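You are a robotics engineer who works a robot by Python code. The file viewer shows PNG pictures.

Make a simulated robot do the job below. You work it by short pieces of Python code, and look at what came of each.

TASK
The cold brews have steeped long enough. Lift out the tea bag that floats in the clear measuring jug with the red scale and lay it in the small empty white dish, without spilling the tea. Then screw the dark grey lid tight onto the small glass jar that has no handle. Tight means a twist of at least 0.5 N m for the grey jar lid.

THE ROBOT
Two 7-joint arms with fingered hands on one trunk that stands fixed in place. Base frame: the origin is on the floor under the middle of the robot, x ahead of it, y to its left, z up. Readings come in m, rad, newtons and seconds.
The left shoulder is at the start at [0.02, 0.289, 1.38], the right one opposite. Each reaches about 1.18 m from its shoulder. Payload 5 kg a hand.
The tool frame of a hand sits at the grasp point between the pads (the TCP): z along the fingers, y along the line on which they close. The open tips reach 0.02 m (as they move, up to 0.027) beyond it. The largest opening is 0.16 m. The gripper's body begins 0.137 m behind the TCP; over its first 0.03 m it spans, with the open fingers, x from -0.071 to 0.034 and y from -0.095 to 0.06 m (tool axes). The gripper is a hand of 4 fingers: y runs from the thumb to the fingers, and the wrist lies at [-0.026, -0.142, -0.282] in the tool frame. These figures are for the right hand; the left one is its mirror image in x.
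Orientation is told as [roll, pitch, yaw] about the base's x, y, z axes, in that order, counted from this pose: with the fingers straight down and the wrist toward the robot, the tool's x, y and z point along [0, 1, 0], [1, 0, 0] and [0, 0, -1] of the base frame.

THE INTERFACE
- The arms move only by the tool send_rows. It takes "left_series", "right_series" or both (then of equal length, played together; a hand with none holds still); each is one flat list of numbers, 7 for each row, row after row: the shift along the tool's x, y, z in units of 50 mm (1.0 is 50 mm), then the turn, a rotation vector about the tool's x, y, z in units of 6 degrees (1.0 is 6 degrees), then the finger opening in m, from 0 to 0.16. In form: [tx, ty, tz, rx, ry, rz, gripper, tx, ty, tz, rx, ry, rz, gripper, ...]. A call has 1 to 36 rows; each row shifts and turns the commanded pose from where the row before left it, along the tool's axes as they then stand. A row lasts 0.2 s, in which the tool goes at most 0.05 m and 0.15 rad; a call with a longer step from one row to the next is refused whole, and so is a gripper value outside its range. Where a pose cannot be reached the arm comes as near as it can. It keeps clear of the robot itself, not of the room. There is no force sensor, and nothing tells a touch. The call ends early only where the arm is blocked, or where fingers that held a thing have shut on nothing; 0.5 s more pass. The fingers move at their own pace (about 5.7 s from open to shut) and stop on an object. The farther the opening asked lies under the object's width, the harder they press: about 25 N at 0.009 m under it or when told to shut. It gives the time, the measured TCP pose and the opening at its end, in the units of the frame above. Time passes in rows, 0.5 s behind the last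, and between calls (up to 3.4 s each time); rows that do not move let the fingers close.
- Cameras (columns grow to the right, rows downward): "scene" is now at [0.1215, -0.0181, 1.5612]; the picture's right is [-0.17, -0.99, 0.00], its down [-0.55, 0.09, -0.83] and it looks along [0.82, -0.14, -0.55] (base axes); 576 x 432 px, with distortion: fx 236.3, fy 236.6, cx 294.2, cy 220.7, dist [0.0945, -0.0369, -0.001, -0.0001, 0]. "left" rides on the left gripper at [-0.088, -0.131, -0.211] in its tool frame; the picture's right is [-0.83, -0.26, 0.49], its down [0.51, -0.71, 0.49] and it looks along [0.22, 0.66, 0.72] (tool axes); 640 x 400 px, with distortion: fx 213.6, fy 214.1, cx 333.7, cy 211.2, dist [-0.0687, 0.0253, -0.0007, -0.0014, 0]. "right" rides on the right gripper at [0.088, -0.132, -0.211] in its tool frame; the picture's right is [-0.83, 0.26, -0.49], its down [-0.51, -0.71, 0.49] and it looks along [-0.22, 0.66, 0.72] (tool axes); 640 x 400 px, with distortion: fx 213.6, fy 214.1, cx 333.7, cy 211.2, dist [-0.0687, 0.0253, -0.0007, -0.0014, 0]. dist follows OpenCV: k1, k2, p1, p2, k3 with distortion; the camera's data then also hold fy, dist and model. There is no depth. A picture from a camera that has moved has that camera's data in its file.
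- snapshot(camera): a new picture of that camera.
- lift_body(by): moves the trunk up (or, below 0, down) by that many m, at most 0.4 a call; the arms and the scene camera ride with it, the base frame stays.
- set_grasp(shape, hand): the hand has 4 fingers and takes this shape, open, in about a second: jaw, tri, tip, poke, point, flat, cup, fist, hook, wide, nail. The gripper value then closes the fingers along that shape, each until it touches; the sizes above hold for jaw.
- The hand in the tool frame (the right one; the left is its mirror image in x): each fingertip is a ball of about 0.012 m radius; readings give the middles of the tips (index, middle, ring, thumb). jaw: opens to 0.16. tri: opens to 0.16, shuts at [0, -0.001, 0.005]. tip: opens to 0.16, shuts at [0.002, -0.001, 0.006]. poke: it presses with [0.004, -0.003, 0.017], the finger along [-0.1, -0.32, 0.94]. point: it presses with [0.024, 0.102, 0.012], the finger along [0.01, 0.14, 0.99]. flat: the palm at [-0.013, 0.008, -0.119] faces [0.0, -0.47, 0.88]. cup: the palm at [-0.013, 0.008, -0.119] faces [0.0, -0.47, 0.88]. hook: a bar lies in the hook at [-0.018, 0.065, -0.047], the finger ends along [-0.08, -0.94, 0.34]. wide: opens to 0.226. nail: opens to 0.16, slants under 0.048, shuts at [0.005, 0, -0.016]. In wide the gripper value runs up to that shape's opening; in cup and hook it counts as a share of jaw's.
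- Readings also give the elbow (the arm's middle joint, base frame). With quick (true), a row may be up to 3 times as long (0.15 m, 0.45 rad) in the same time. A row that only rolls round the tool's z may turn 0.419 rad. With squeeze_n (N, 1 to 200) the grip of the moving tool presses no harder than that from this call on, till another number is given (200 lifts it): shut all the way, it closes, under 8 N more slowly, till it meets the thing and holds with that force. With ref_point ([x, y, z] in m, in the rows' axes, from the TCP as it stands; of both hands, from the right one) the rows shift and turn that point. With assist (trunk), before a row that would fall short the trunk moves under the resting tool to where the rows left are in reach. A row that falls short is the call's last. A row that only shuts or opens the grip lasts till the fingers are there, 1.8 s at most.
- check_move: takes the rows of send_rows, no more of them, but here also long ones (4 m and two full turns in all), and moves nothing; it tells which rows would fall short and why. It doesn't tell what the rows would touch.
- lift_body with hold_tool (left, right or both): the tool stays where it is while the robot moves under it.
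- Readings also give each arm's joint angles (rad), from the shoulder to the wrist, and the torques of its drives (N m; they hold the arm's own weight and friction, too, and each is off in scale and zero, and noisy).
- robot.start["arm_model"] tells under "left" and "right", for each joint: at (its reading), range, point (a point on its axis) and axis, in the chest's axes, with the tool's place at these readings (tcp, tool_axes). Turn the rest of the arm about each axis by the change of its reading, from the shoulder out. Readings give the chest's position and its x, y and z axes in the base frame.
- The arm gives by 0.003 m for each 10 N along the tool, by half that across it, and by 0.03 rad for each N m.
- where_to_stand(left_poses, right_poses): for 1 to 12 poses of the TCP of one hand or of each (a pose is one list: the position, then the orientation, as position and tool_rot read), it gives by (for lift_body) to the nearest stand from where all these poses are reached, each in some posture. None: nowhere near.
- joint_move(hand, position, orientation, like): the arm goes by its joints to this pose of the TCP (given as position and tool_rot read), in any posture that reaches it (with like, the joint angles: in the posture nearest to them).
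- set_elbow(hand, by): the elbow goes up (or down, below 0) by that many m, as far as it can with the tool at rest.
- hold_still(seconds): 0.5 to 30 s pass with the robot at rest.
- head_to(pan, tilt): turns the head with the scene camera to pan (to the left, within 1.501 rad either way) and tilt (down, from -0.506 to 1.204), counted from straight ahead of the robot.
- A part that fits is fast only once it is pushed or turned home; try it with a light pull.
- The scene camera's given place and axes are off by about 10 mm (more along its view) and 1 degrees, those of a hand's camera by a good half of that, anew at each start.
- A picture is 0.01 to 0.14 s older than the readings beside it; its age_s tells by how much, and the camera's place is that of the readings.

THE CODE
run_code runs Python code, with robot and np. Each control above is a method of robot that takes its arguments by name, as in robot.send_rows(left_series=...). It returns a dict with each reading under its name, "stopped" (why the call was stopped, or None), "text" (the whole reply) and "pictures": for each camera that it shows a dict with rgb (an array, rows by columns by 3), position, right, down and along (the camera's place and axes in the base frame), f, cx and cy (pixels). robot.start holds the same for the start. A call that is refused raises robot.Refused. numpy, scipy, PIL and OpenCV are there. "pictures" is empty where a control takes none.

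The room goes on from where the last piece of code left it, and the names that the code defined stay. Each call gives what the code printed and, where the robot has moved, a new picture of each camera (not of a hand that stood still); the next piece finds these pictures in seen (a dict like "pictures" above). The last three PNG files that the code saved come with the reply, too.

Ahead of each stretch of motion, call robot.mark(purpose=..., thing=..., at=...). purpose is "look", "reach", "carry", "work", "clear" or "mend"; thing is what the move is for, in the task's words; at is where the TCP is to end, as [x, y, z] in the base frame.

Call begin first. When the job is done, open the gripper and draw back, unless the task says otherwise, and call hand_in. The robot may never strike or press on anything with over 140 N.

Request:
begin()

```text
The code runs in /workdir/runs/start0.
time: 0.0
left_position: [0.7807, 0.0947, 1.2015]
left_tool_rot: [0.001, 0.0, 0.003]
left_opening: 0.1597
left_shape: jaw
left_fingertips: [[-0.0105, 0.0911, 0.0056], [0.0188, 0.0915, 0.0062], [0.0478, 0.0927, -0.0006], [-0.0001, -0.0933, 0.0034]]
left_joint angles: [2.347, 0.239, 0.682, 1.634, 1.684, 0.71, -1.855]
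left_joint torques: [63.95, 1.76, 17.07, -10.35, -1.99, -1.8, 0.38]
left_elbow: [0.3519, 0.3741, 1.6704]
right_position: [0.577, -0.2907, 1.1771]
right_tool_rot: [0.002, 0.003, -0.001]
right_opening: 0.1594
right_shape: jaw
right_fingertips: [[0.0107, 0.0914, 0.0052], [-0.0195, 0.0922, 0.0061], [-0.0478, 0.0931, 0.0001], [0.0001, -0.0925, 0.0021]]
right_joint angles: [2.854, 0.028, -0.058, 2.306, -0.269, 0.106, 0.211]
right_joint torques: [24.46, -1.23, 1.25, -15.42, 0.45, 3.0, 0.29]
right_elbow: [0.1765, -0.3021, 1.7978]
trunk travel left (down, up): [-0.381, 0.309]
chest position: [0.0087, -0.0012, 1.3785]
chest axes: [[1.0, -0.0002, -0.0073], [0.0002, 1.0, 0.0005], [0.0073, -0.0005, 1.0]]
head pan, tilt: [-0.169, 0.579]
at 0 s; pictures: scene, right, left
```

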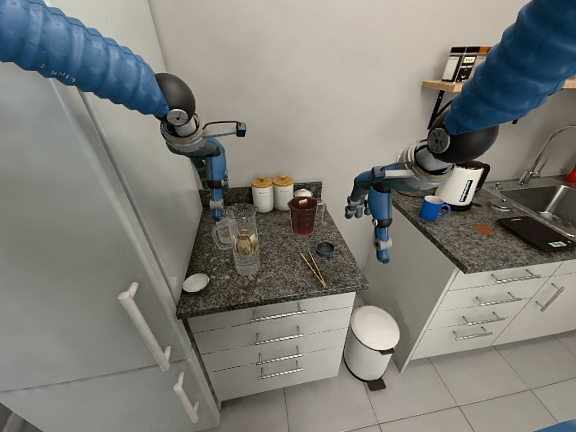

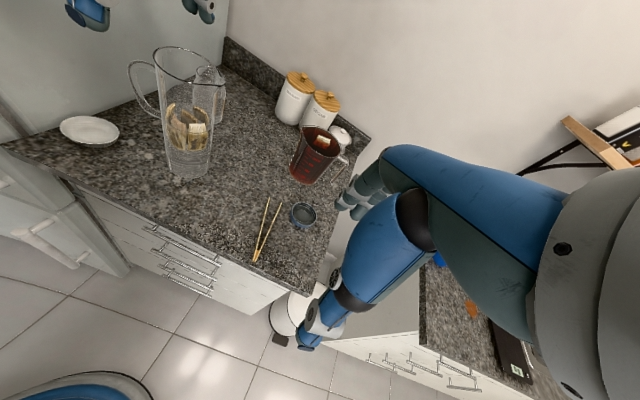

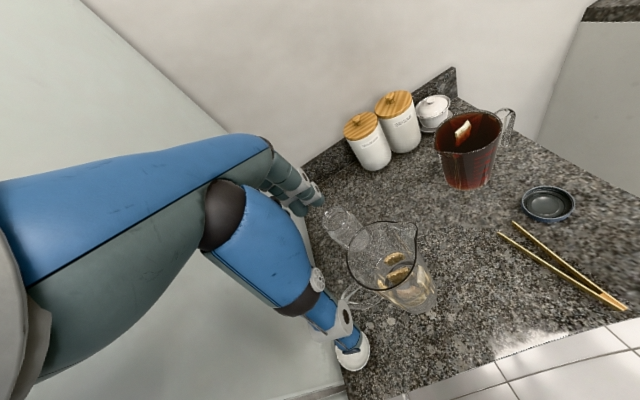

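```python
import numpy as np, cv2
from PIL import Image
S=robot.start
print(S.keys())
for k,v in S['pictures'].items():
    print(k,{a:b for a,b in v.items() if a!='rgb'})
print(S['arm_model'])
def crop(p,box,s,name):
    im=Image.fromarray(p['rgb']).crop(box)
    im=im.resize((im.width*s,im.height*s),Image.BICUBIC); im.save(name)
P=S['pictures']
crop(P['scene'],(170,160,380,330),6,'a.png')
crop(P['right'],(40,30,380,280),4,'b.png')
crop(P['left'],(290,70,640,390),4,'c.png')
```

```text
dict_keys(['stopped', 'text', 'time', 'left_position', 'left_tool_rot', 'left_opening', 'left_shape', 'left_fingertips', 'left_joint angles', 'left_joint torques', 'left_elbow', 'right_position', 'right_tool_rot', 'right_opening', 'right_shape', 'right_fingertips', 'right_joint angles', 'right_joint torques', 'right_elbow', 'trunk travel left (down, up)', 'chest position', 'chest axes', 'head pan, tilt', 'pictures', 'arm_model'])
scene {'position': array([ 0.1215, -0.0181,  1.5612]), 'right': array([-1.695e-01, -9.855e-01,  7.000e-04]), 'down': array([-0.5453,  0.0932, -0.833 ]), 'along': array([ 0.8209, -0.1416, -0.5532]), 'f': 236.3, 'cx': 294.2, 'cy': 220.7, 'fy': 236.6, 'dist': array([ 0.0945, -0.0369, -0.001 , -0.0001,  0.    ]), 'model': 'radial', 'age_s': 0.042}
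right {'position': array([ 0.4447, -0.2021,  1.3883]), 'right': array([ 0.2591, -0.8347,  0.4858]), 'down': array([-0.7097, -0.5058, -0.4904]), 'along': array([ 0.6551, -0.2177, -0.7235]), 'f': 213.6, 'cx': 333.7, 'cy': 211.2, 'fy': 214.1, 'dist': array([-0.0687,  0.0253, -0.0007, -0.0014,  0.    ]), 'model': 'radial', 'age_s': 0.037}
left {'position': array([0.6484, 0.0074, 1.4117]), 'right': array([-0.2592, -0.8335, -0.488 ]), 'down': array([-0.7085,  0.5075, -0.4904]), 'along': array([ 0.6564,  0.2187, -0.722 ]), 'f': 213.6, 'cx': 333.7, 'cy': 211.2, 'fy': 214.1, 'dist': array([-0.0687,  0.0253, -0.0007, -0.0014,  0.    ]), 'model': 'radial', 'age_s': 0.03}
{'left': {'at': [2.34799, 0.23876, 0.68207, 1.63363, 1.68372, 0.71105, -1.85563], 'range': [[-1.15192, 2.96706], [-0.40143, 2.56563], [-2.56563, 2.56563], [0.03491, 2.51327], [-2.86234, 2.86234], [-2.00713, 2.00713], [-3.00197, 3.00197]], 'point': [[0.01, 0.209, 0.0009], [0.01, 0.2898, 0.0009], [0.1023, 0.3216, 0.0929], [0.3402, 0.3745, 0.2924], [0.4459, 0.2986, 0.251], [0.6169, 0.1227, 0.1145], [0.6506, 0.1227, 0.0711]], 'axis': [[0.0, -1.0, 0.0005], [-0.7064, 0.0004, 0.7078], [-0.6877, -0.2368, -0.6863], [0.3155, 0.7539, -0.5763], [-0.6094, 0.6265, 0.486], [0.7583, 0.2816, 0.5879], [-0.6128, 0.0004, 0.7902]], 'slides': [False, False, False, False, False, False, False], 'tcp': [0.7633, 0.0962, -0.1654], 'tool_axes': [[-0.0003, 1.0, -0.0007], [0.9999, 0.0003, 0.0138], [0.0138, -0.0007, -0.9999]]}, 'right': {'at': [2.85379, 0.02845, -0.05742, 2.30541, -0.26965, 0.10716, 0.21171], 'range': [[-1.15192, 2.96706], [-0.40143, 2.56563], [-2.56563, 2.56563], [0.03491, 2.51327], [-2.86234, 2.86234], [-2.00713, 2.00713], [-3.00197, 3.00197]], 'point': [[0.01, -0.2075, 0.0011], [0.01, -0.2883, 0.0012], [0.0471, -0.2921, 0.13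], [0.167, -0.3028, 0.4211], [0.2659, -0.308, 0.327], [0.4135, -0.3147, 0.0884], [0.4472, -0.3148, 0.0449]], 'axis': [[0.0, -1.0, 0.0005], [0.9609, -0.0002, -0.2769], [0.2768, -0.028, 0.9605], [0.063, 0.998, 0.0109], [0.526, -0.0239, -0.8501], [0.1652, -0.9777, 0.1297], [0.6123, -0.0014, -0.7906]], 'slides': [False, False, False, False, False, False, False], 'tcp': [0.5597, -0.2888, -0.1917], 'tool_axes': [[0.0009, 1.0, -0.0011], [0.9999, -0.0009, 0.0132], [0.0132, -0.0011, -0.9999]]}}
at 0 s; pictures: a.png, b.png, c.png
```

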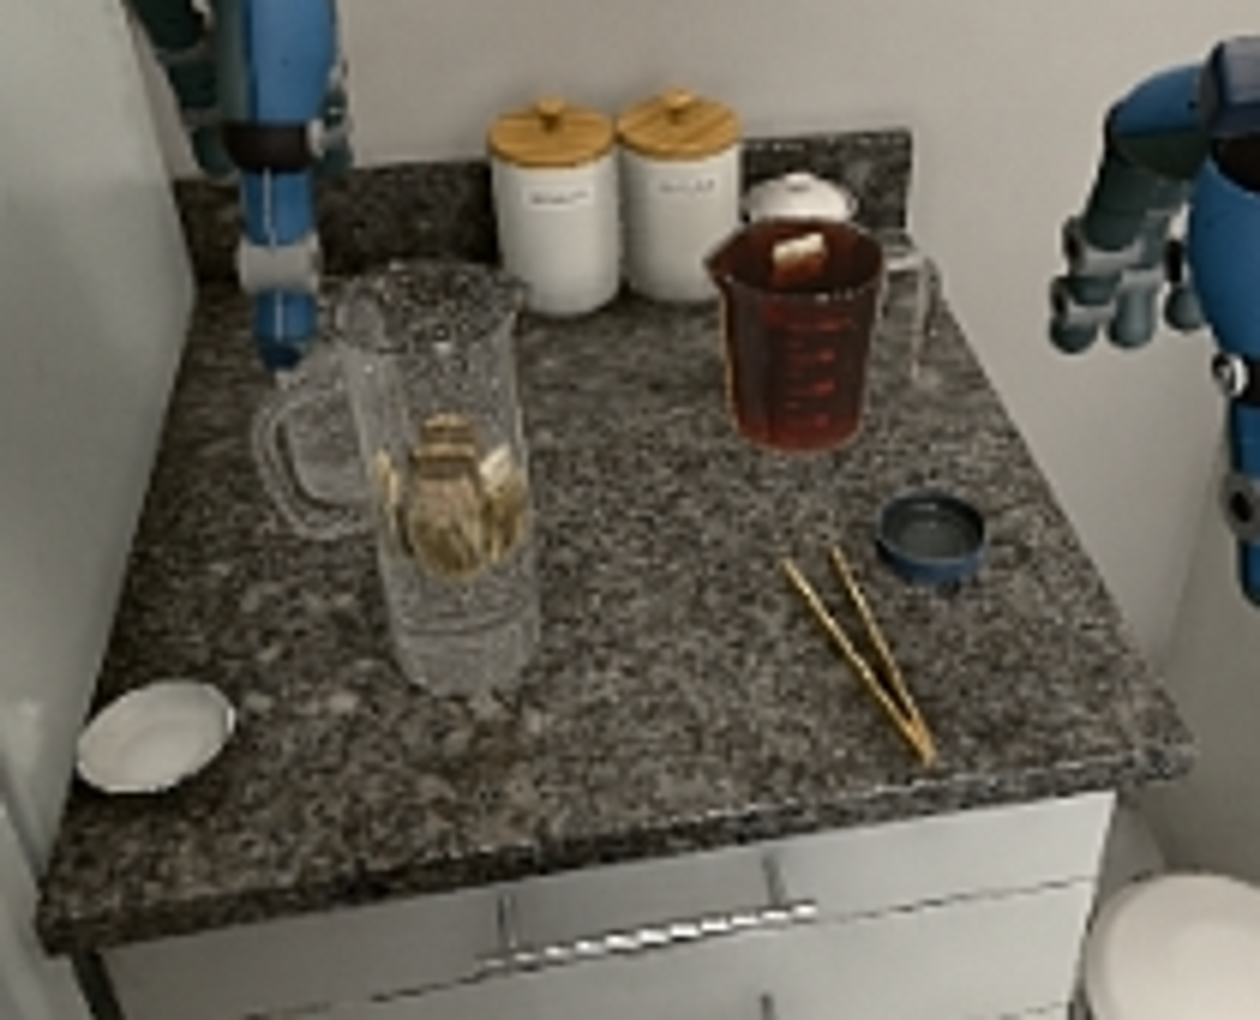

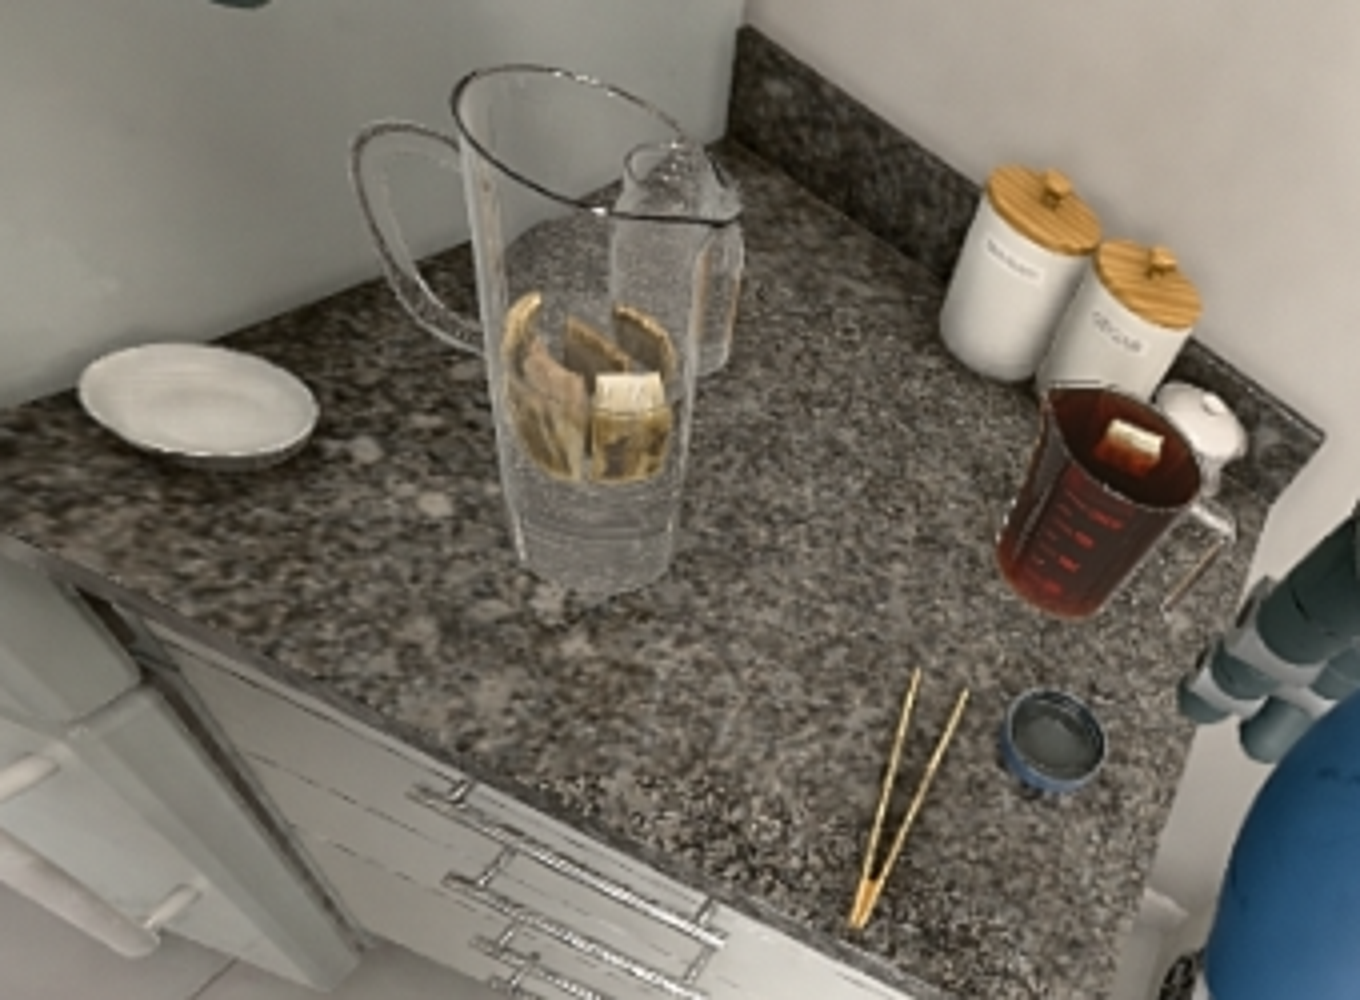

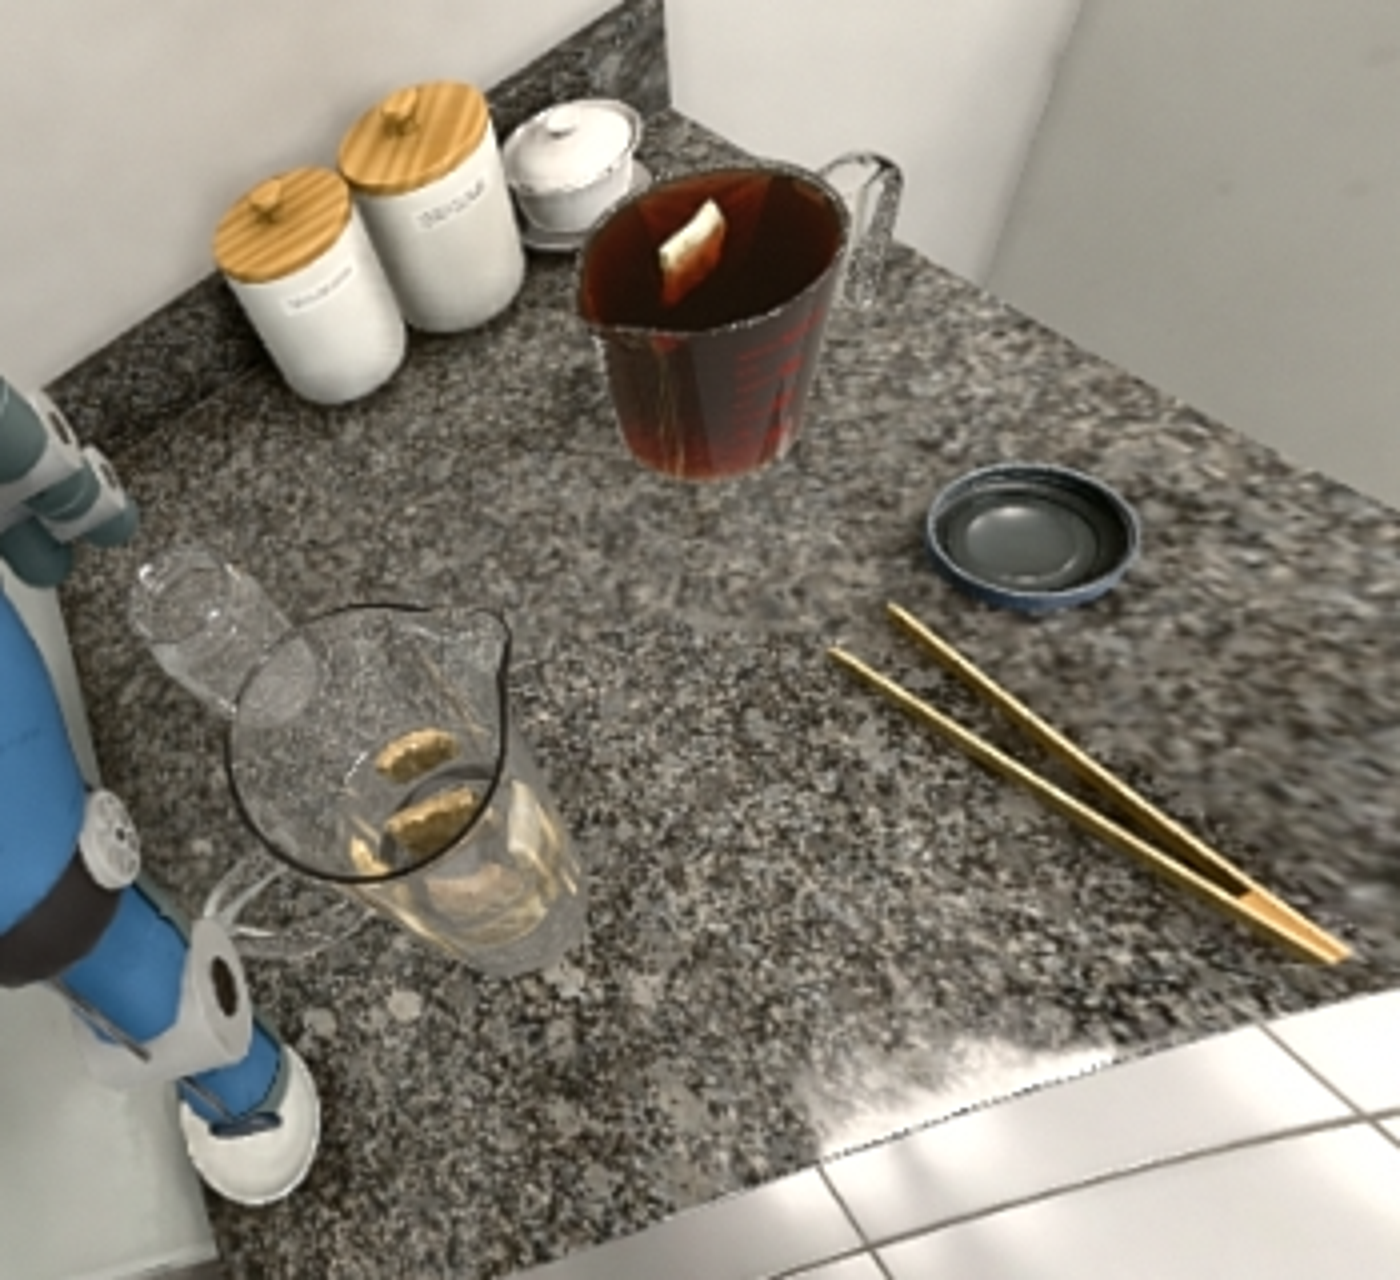

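```python
from scipy.spatial.transform import Rotation as Rot
from scipy.optimize import least_squares
from PIL import ImageDraw
def K(p): return np.array([[p['f'],0,p['cx']],[0,p['fy'],p['cy']],[0,0,1.]])
def Rc(p):
    M=np.array([p['right'],p['down'],p['along']]).T
    u,s,vt=np.linalg.svd(M); return u@vt
def ray(p,uv):
    x=cv2.undistortPointsIter(np.array([[uv]],float),K(p),np.array(p['dist'],float),None,None,(cv2.TERM_CRITERIA_COUNT|cv2.TERM_CRITERIA_EPS,100,1e-10))[0,0]
    d=Rc(p)@np.array([x[0],x[1],1.]); return np.array(p['position']),d/np.linalg.norm(d)
def proj(p,X):
    X=np.atleast_2d(np.array(X,float)); Y=(X-p['position'])@Rc(p)
    return cv2.projectPoints(Y.reshape(-1,1,3),np.zeros(3),np.zeros(3),K(p),np.array(p['dist'],float))[0][:,0]
def onz(p,uv,z):
    o,d=ray(p,uv); return o+d*(z-o[2])/d[2]
def tri(obs):
    A=np.zeros((3,3));b=np.zeros(3)
    for p,uv in obs:
        o,d=ray(p,uv);M=np.eye(3)-np.outer(d,d);A+=M;b+=M@o
    X=np.linalg.solve(A,b)
    return X,[np.round(proj(p,X)[0]-uv,1) for p,uv in obs]
def zoom(p,box,s,name,pts=None,grid=10,gamma=1.0,lines=None):
    a=p['rgb'] if isinstance(p,dict) else p
    if gamma!=1: a=(255*(a/255.)**gamma)
    a=np.clip(a,0,255).astype(np.uint8)
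    im=Image.fromarray(a).crop(box); im=im.resize((im.width*s,im.height*s),Image.BICUBIC)
    d=ImageDraw.Draw(im)
    T=lambda q:((q[0]-box[0]+.5)*s,(q[1]-box[1]+.5)*s)
    if grid:
        for x in range(-(-box[0]//grid)*grid,box[2],grid):
            X=T((x,0))[0]; d.line([(X,0),(X,8)],fill=(255,255,0)); d.text((X+2,8),str(x),fill=(255,255,0))
            for y in range(-(-box[1]//grid)*grid,box[3],grid):
                Y=T((0,y))[1]; d.ellipse([X-1,Y-1,X+1,Y+1],fill=(0,255,255))
        for y in range(-(-box[1]//grid)*grid,box[3],grid):
            Y=T((0,y))[1]; d.line([(0,Y),(8,Y)],fill=(255,255,0)); d.text((10,Y-5),str(y),fill=(255,255,0))
    if pts is not None:
        for q in pts:
            X,Y=T(q); d.ellipse([X-1.5,Y-1.5,X+1.5,Y+1.5],fill=(0,255,0))
    if lines is not None:
        for L in lines: d.line([T(q) for q in L],fill=(255,0,255))
    im.save(name); return im
np.set_printoptions(precision=4,suppress=True)
def avg(cam,n=6):
    ps=[robot.snapshot(camera=cam)['pictures'][cam] for i in range(n)]
    p=dict(ps[-1]); p['rgb']=np.mean([q['rgb'].astype(float) for q in ps],0)
    print(cam,'noise',np.std(ps[0]['rgb'].astype(float)-ps[-1]['rgb']))
    return p
A0={c:avg(c,4) for c in ['scene','left','right']}
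zoom(A0['left'],(420,90,590,240),8,'a.png')
zoom(A0['left'],(305,185,395,275),12,'b.png')
zoom(A0['right'],(270,110,360,240),10,'c.png')
print(robot.snapshot(camera='scene')['text'])
```

```text
scene noise 1.0815674490684055
left noise 1.1478935150813747
right noise 3.089074203961388
taken
at 0 s; pictures: a.png, b.png, c.png
```

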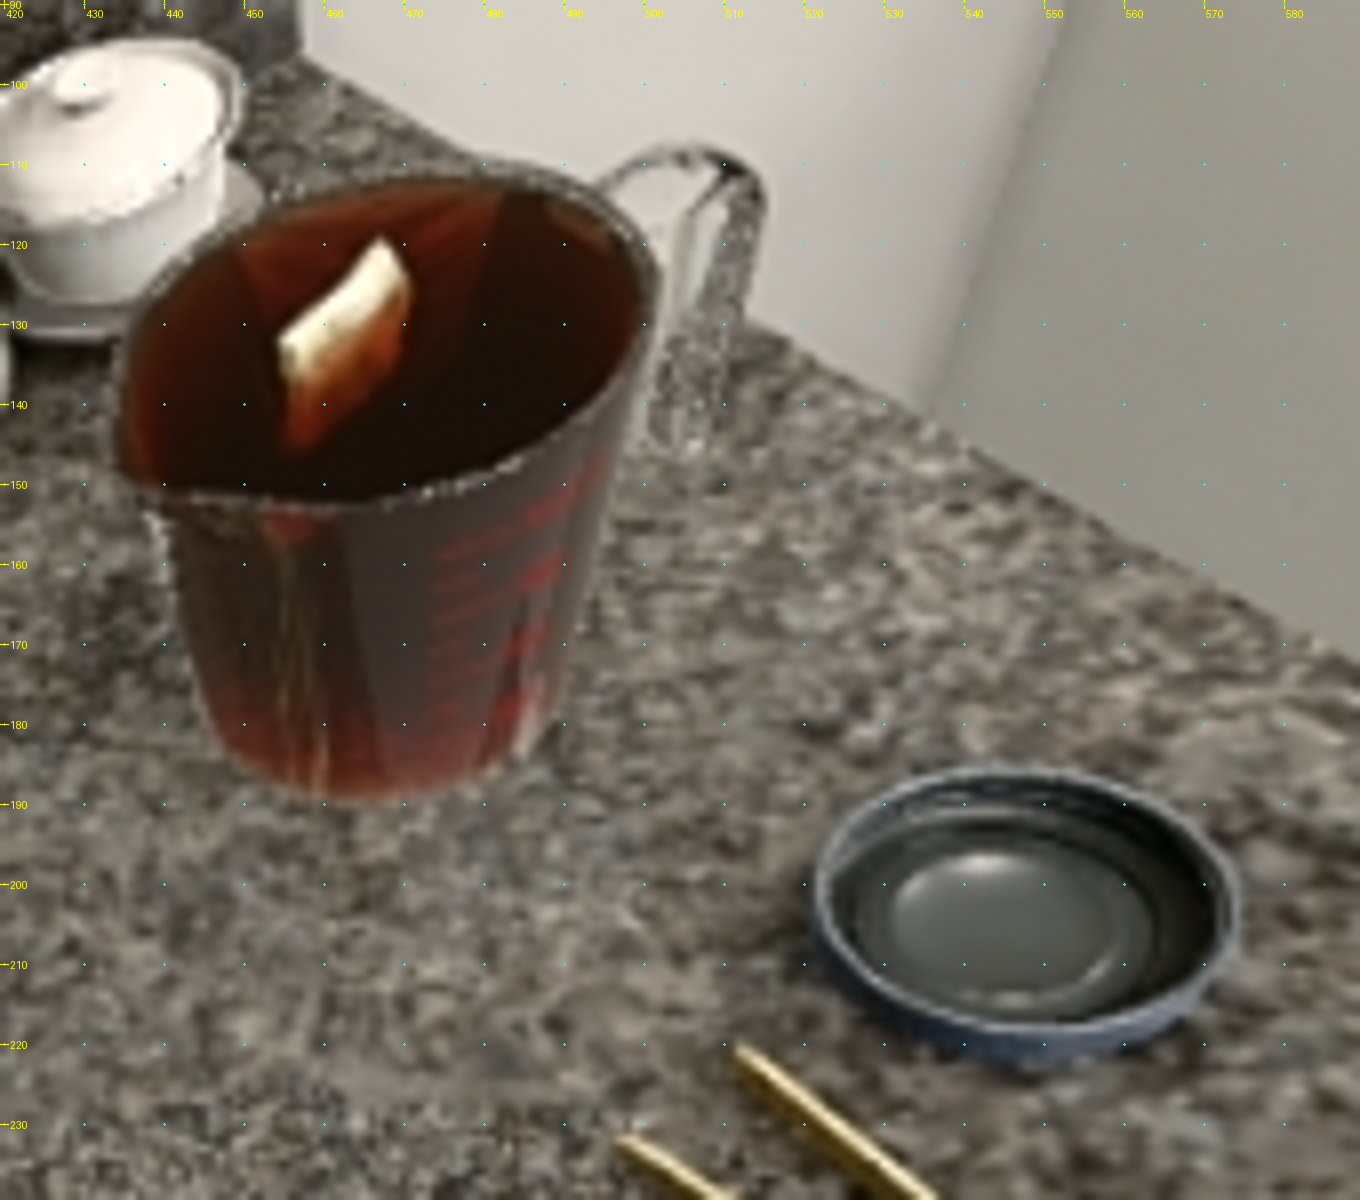

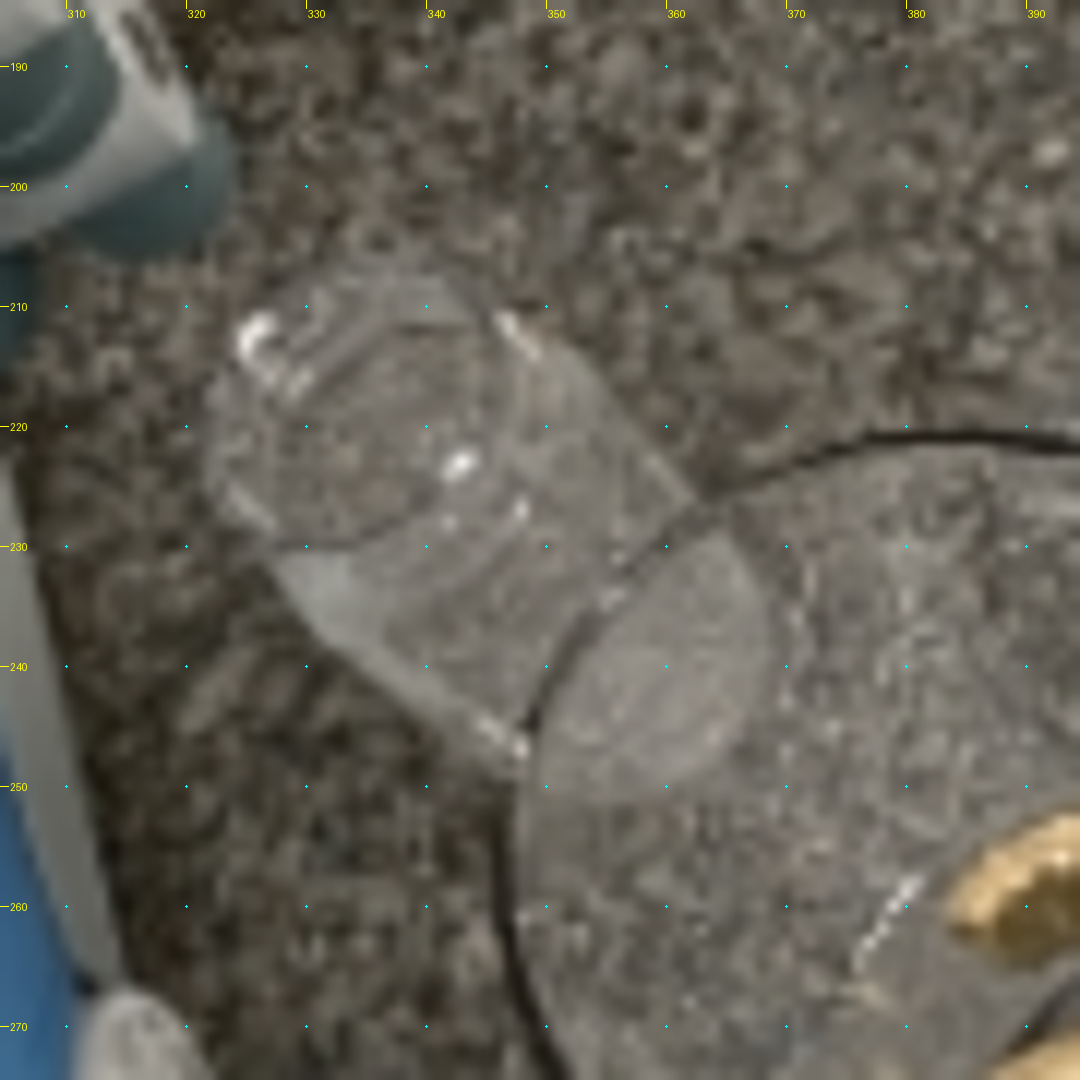

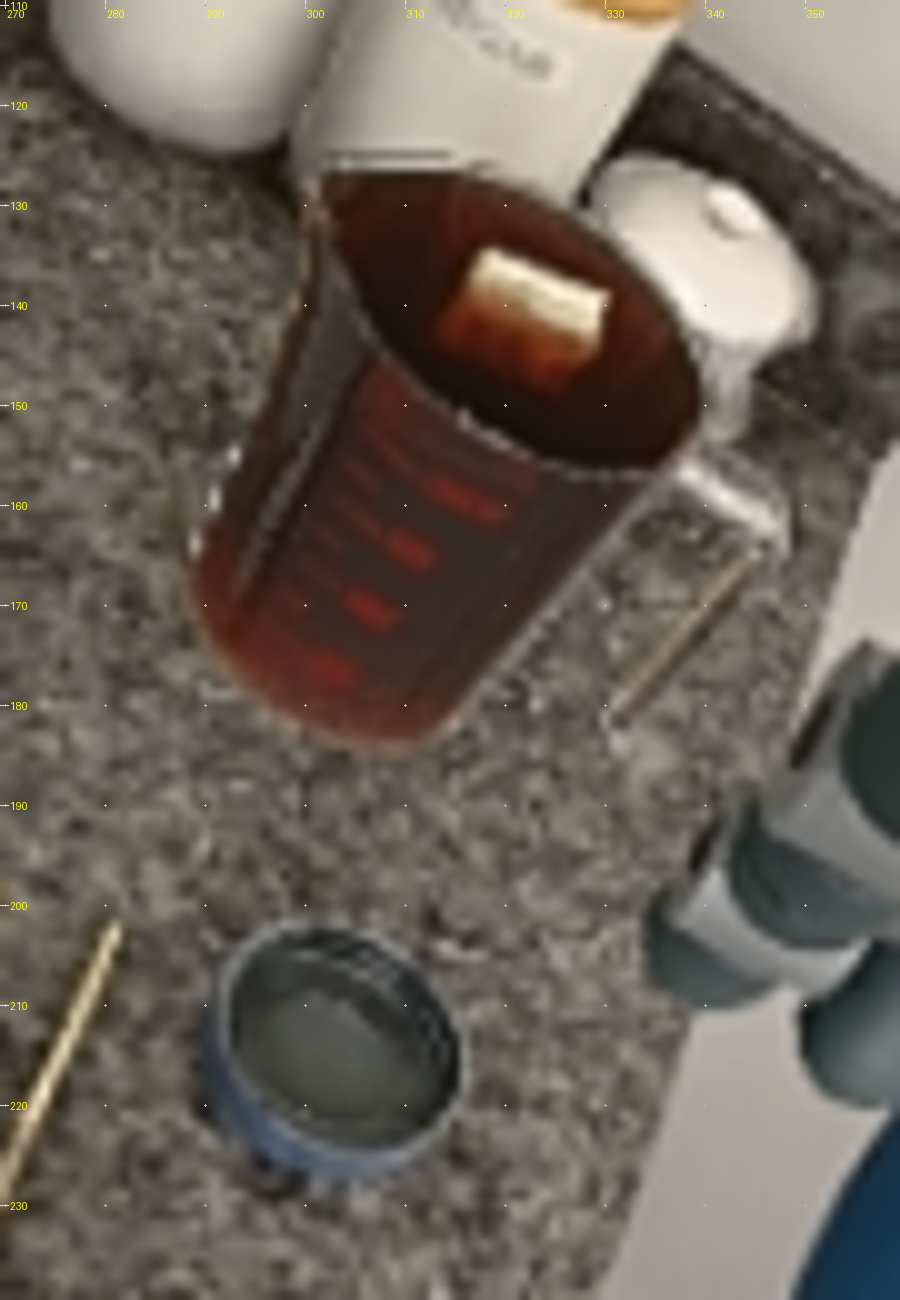

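```python
zoom(A0['scene'],(270,170,375,300),10,'a.png')
zoom(A0['scene'],(175,170,280,325),9,'b.png')
zoom(A0['right'],(120,35,240,185),9,'c.png')
```

```text
at 0 s; pictures: a.png, b.png, c.png
```

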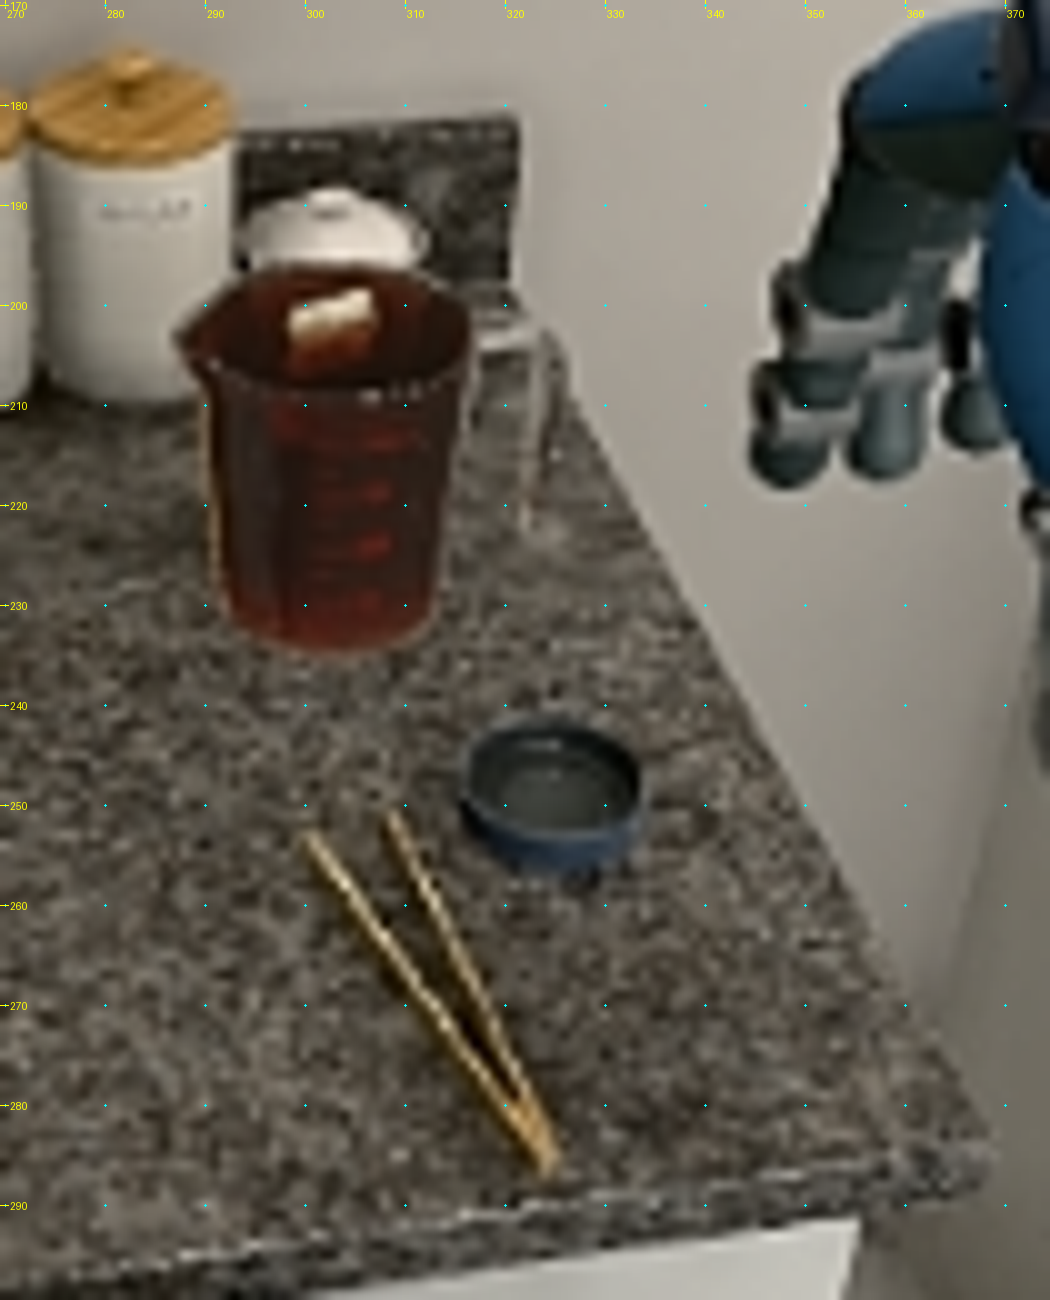

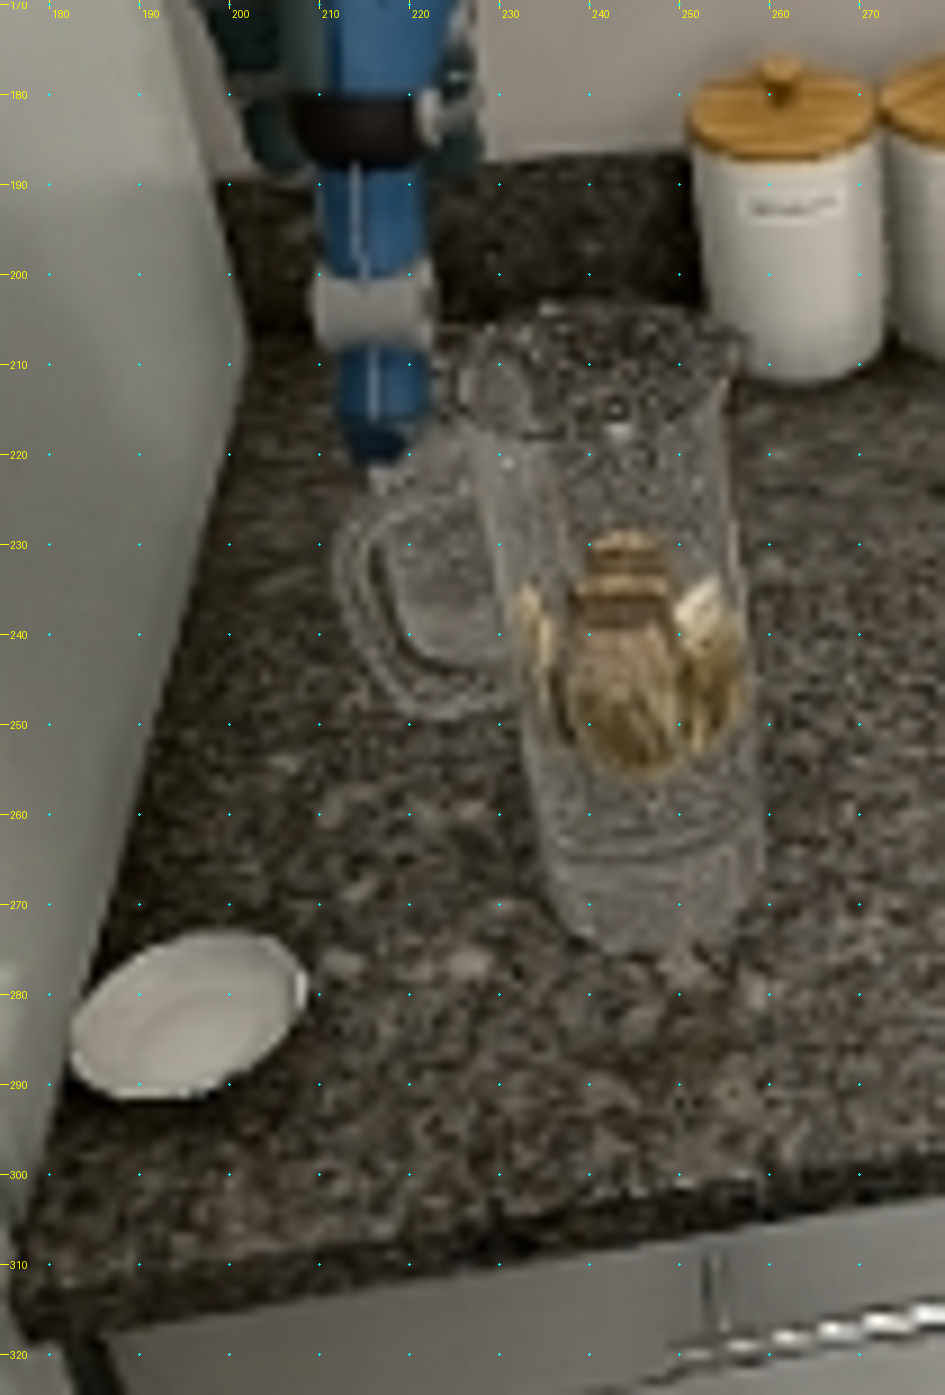

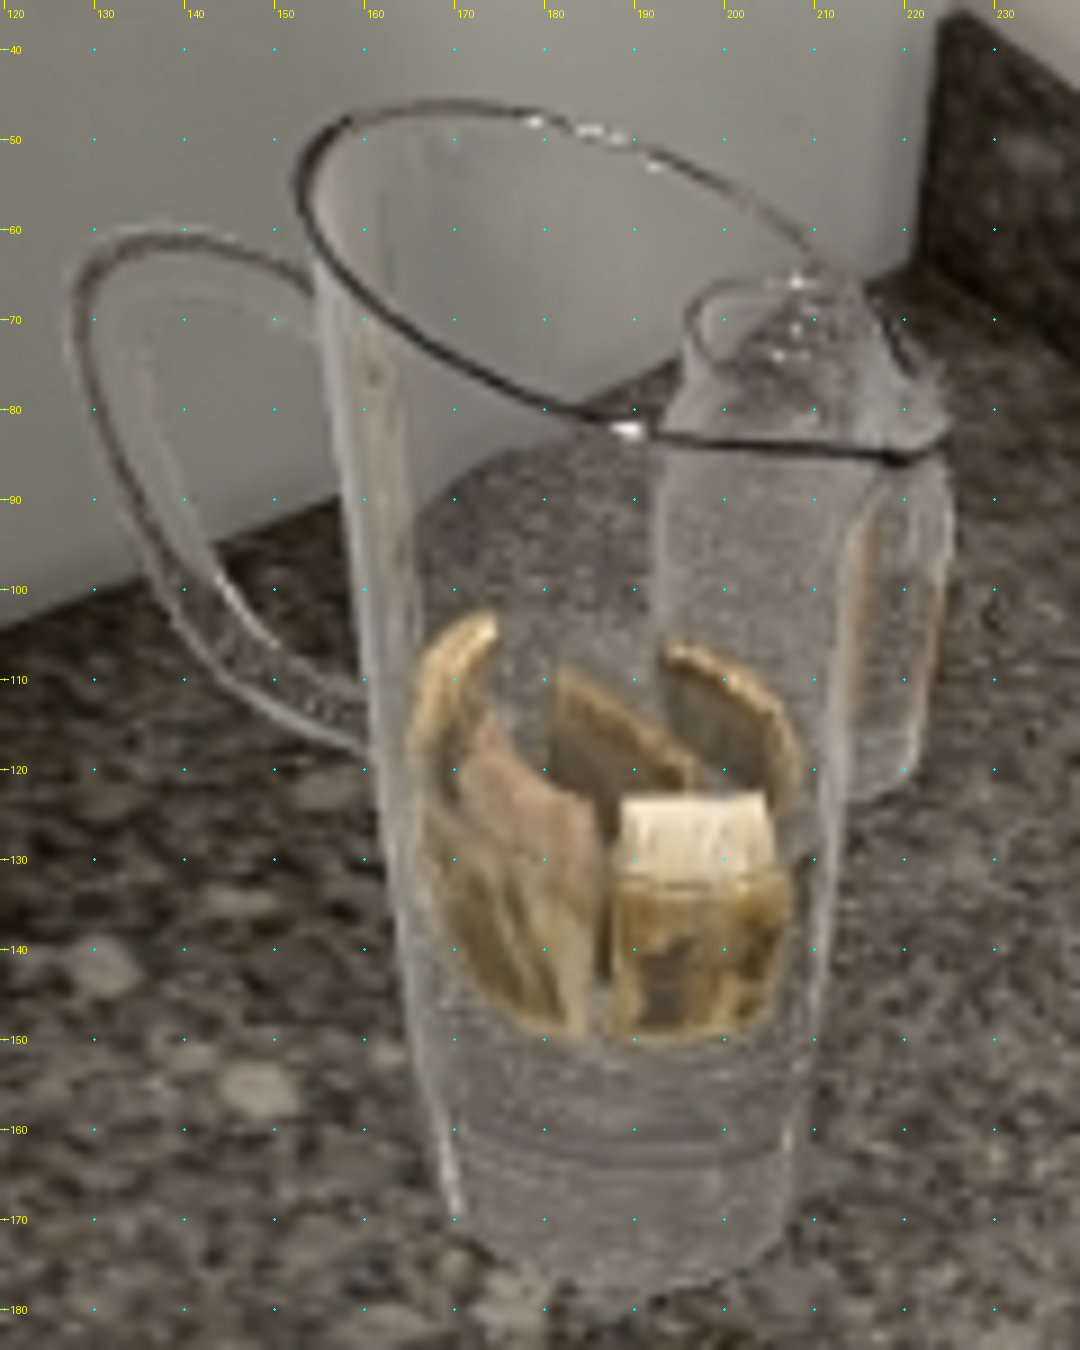

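```python
s,l,r=A0['scene'],A0['left'],A0['right']
obs={
'tong1':[(s,(300.5,252.8)),(l,(497,231.7)),(r,(269,197))],
'tong2':[(s,(308.5,251)),(l,(512,220.7)),(r,(281.2,202))],
'lid':[(s,(324.7,247.3)),(l,(547,201.5)),(r,(303.6,213.3))],
'bagL':[(s,(298.5,200.5)),(l,(454.5,132)),(r,(318,134.5))],
'bagR':[(s,(306.5,198.5)),(l,(467,119.5)),(r,(330,138.8))],
'knob1':[(s,(261.3,177)),(l,(356,118)),(r,(304.5,74.5))],
'knob2':[(s,(282.5,175.5)),(l,(389.5,95.5)),(r,(330.5,93.5))],
'gaiwan':[(s,(302.5,189.3)),(l,(429.5,100.5)),(r,(343.3,130.3))],
'splashTR':[(s,(321,181.3)),(l,(455,66)),(r,(370.5,138.5))],
'spot1':[(s,(226.5,276.5)),(l,(390.5,321)),(r,(148.3,155.5))],
'spot2':[(s,(212.5,276.5)),(l,(369.5,325)),(r,(131.5,141.7))],
'jartop':[(l,(334,217)),(r,(207,73))],
'dish':[(s,(195.5,282.3)),(l,(352,350)),(r,(89,129.5))],
'pitcher':[(s,(240,210.5)),(l,(381,255)),(r,(184,64.5))],
}
for k,o in obs.items():
    X,e=tri(o); print(k,X,e)
```

```text
tong1 [ 0.8017 -0.16    0.9336] [array([-0.1,  3.4]), array([ 3.9, -0. ]), array([ 1.9, -5.7])]
tong2 [ 0.8067 -0.1938  0.9345] [array([0. , 3.2]), array([3.6, 0.4]), array([ 2. , -5.4])]
lid [ 0.8052 -0.2591  0.9447] [array([0.2, 3.4]), array([4.3, 0.3]), array([ 2.1, -5.7])]
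bagL [ 0.9685 -0.1848  1.0694] [array([0.6, 4. ]), array([1.1, 0.8]), array([ 3.2, -6.7])]
bagR [ 0.9785 -0.2195  1.0713] [array([0.2, 3.8]), array([1.3, 0.4]), array([ 3.2, -5.8])]
knob1 [ 1.1937 -0.0452  1.0861] [array([0.7, 4. ]), array([-0.1,  1.1]), array([ 3.3, -6.3])]
knob2 [ 1.1841 -0.1473  1.0904] [array([0.8, 4.1]), array([-0.1,  1.2]), array([ 3.4, -6.3])]
gaiwan [ 1.1789 -0.2474  1.0106] [array([0.8, 4. ]), array([0.5, 0.4]), array([ 2.7, -5.9])]
splashTR [ 1.2176 -0.3532  1.0294] [array([0.7, 3.8]), array([0.4, 1.6]), array([ 3.4, -5.8])]
spot1 [0.7405 0.1159 0.92  ] [array([0.4, 3.5]), array([2.8, 0.1]), array([ 0.6, -7.1])]
spot2 [0.7509 0.1637 0.9186] [array([0.6, 3.5]), array([ 2.4, -0. ]), array([ 0.1, -7.2])]
jartop [0.9817 0.1374 1.014 ] [array([-0.6,  4.2]), array([ 4.1, -0.8])]
dish [0.7159 0.2107 0.938 ] [array([0.3, 3.6]), array([2.9, 0.2]), array([ 0. , -8.1])]
pitcher [0.7651 0.0409 1.1677] [array([0.3, 4.5]), array([2.3, 0.3]), array([  2.6, -10.4])]
at 0 s; pictures: none, as the robot has not moved
```

```python
R0=np.array([[0,1,0],[1,0,0],[0,0,-1.]]).T
def toolR(rpy): return Rot.from_euler('xyz',rpy).as_matrix()@R0
def rpy_of(R): return Rot.from_matrix(R@R0.T).as_euler('xyz')
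def pose(st,h): return np.array(st[h+'_position']),toolR(st[h+'_tool_rot'])
def tips(st,h):
    p,R=pose(st,h); return p+np.array(st[h+'_fingertips'])@R.T
def ballpts(p,X,rad=0.012,n=24):
    d=X-p['position']; d/=np.linalg.norm(d); a=np.cross(d,[0.1,0.2,1]); a/=np.linalg.norm(a); b=np.cross(d,a)
    t=np.linspace(0,2*np.pi,n,endpoint=False)
    return proj(p,X+rad*(np.outer(np.cos(t),a)+np.outer(np.sin(t),b)))
def alltips(p,st,hs=('left','right')):
    return np.vstack([ballpts(p,X) for h in hs for X in tips(st,h)])
zoom(s,(185,160,405,280),6,'a.png',alltips(s,S))
zoom(l,(270,160,400,380),6,'b.png',alltips(l,S,['left']))
zoom(r,(270,160,400,380),6,'c.png',alltips(r,S))
```

```text
at 0 s; pictures: a.png, b.png, c.png
```

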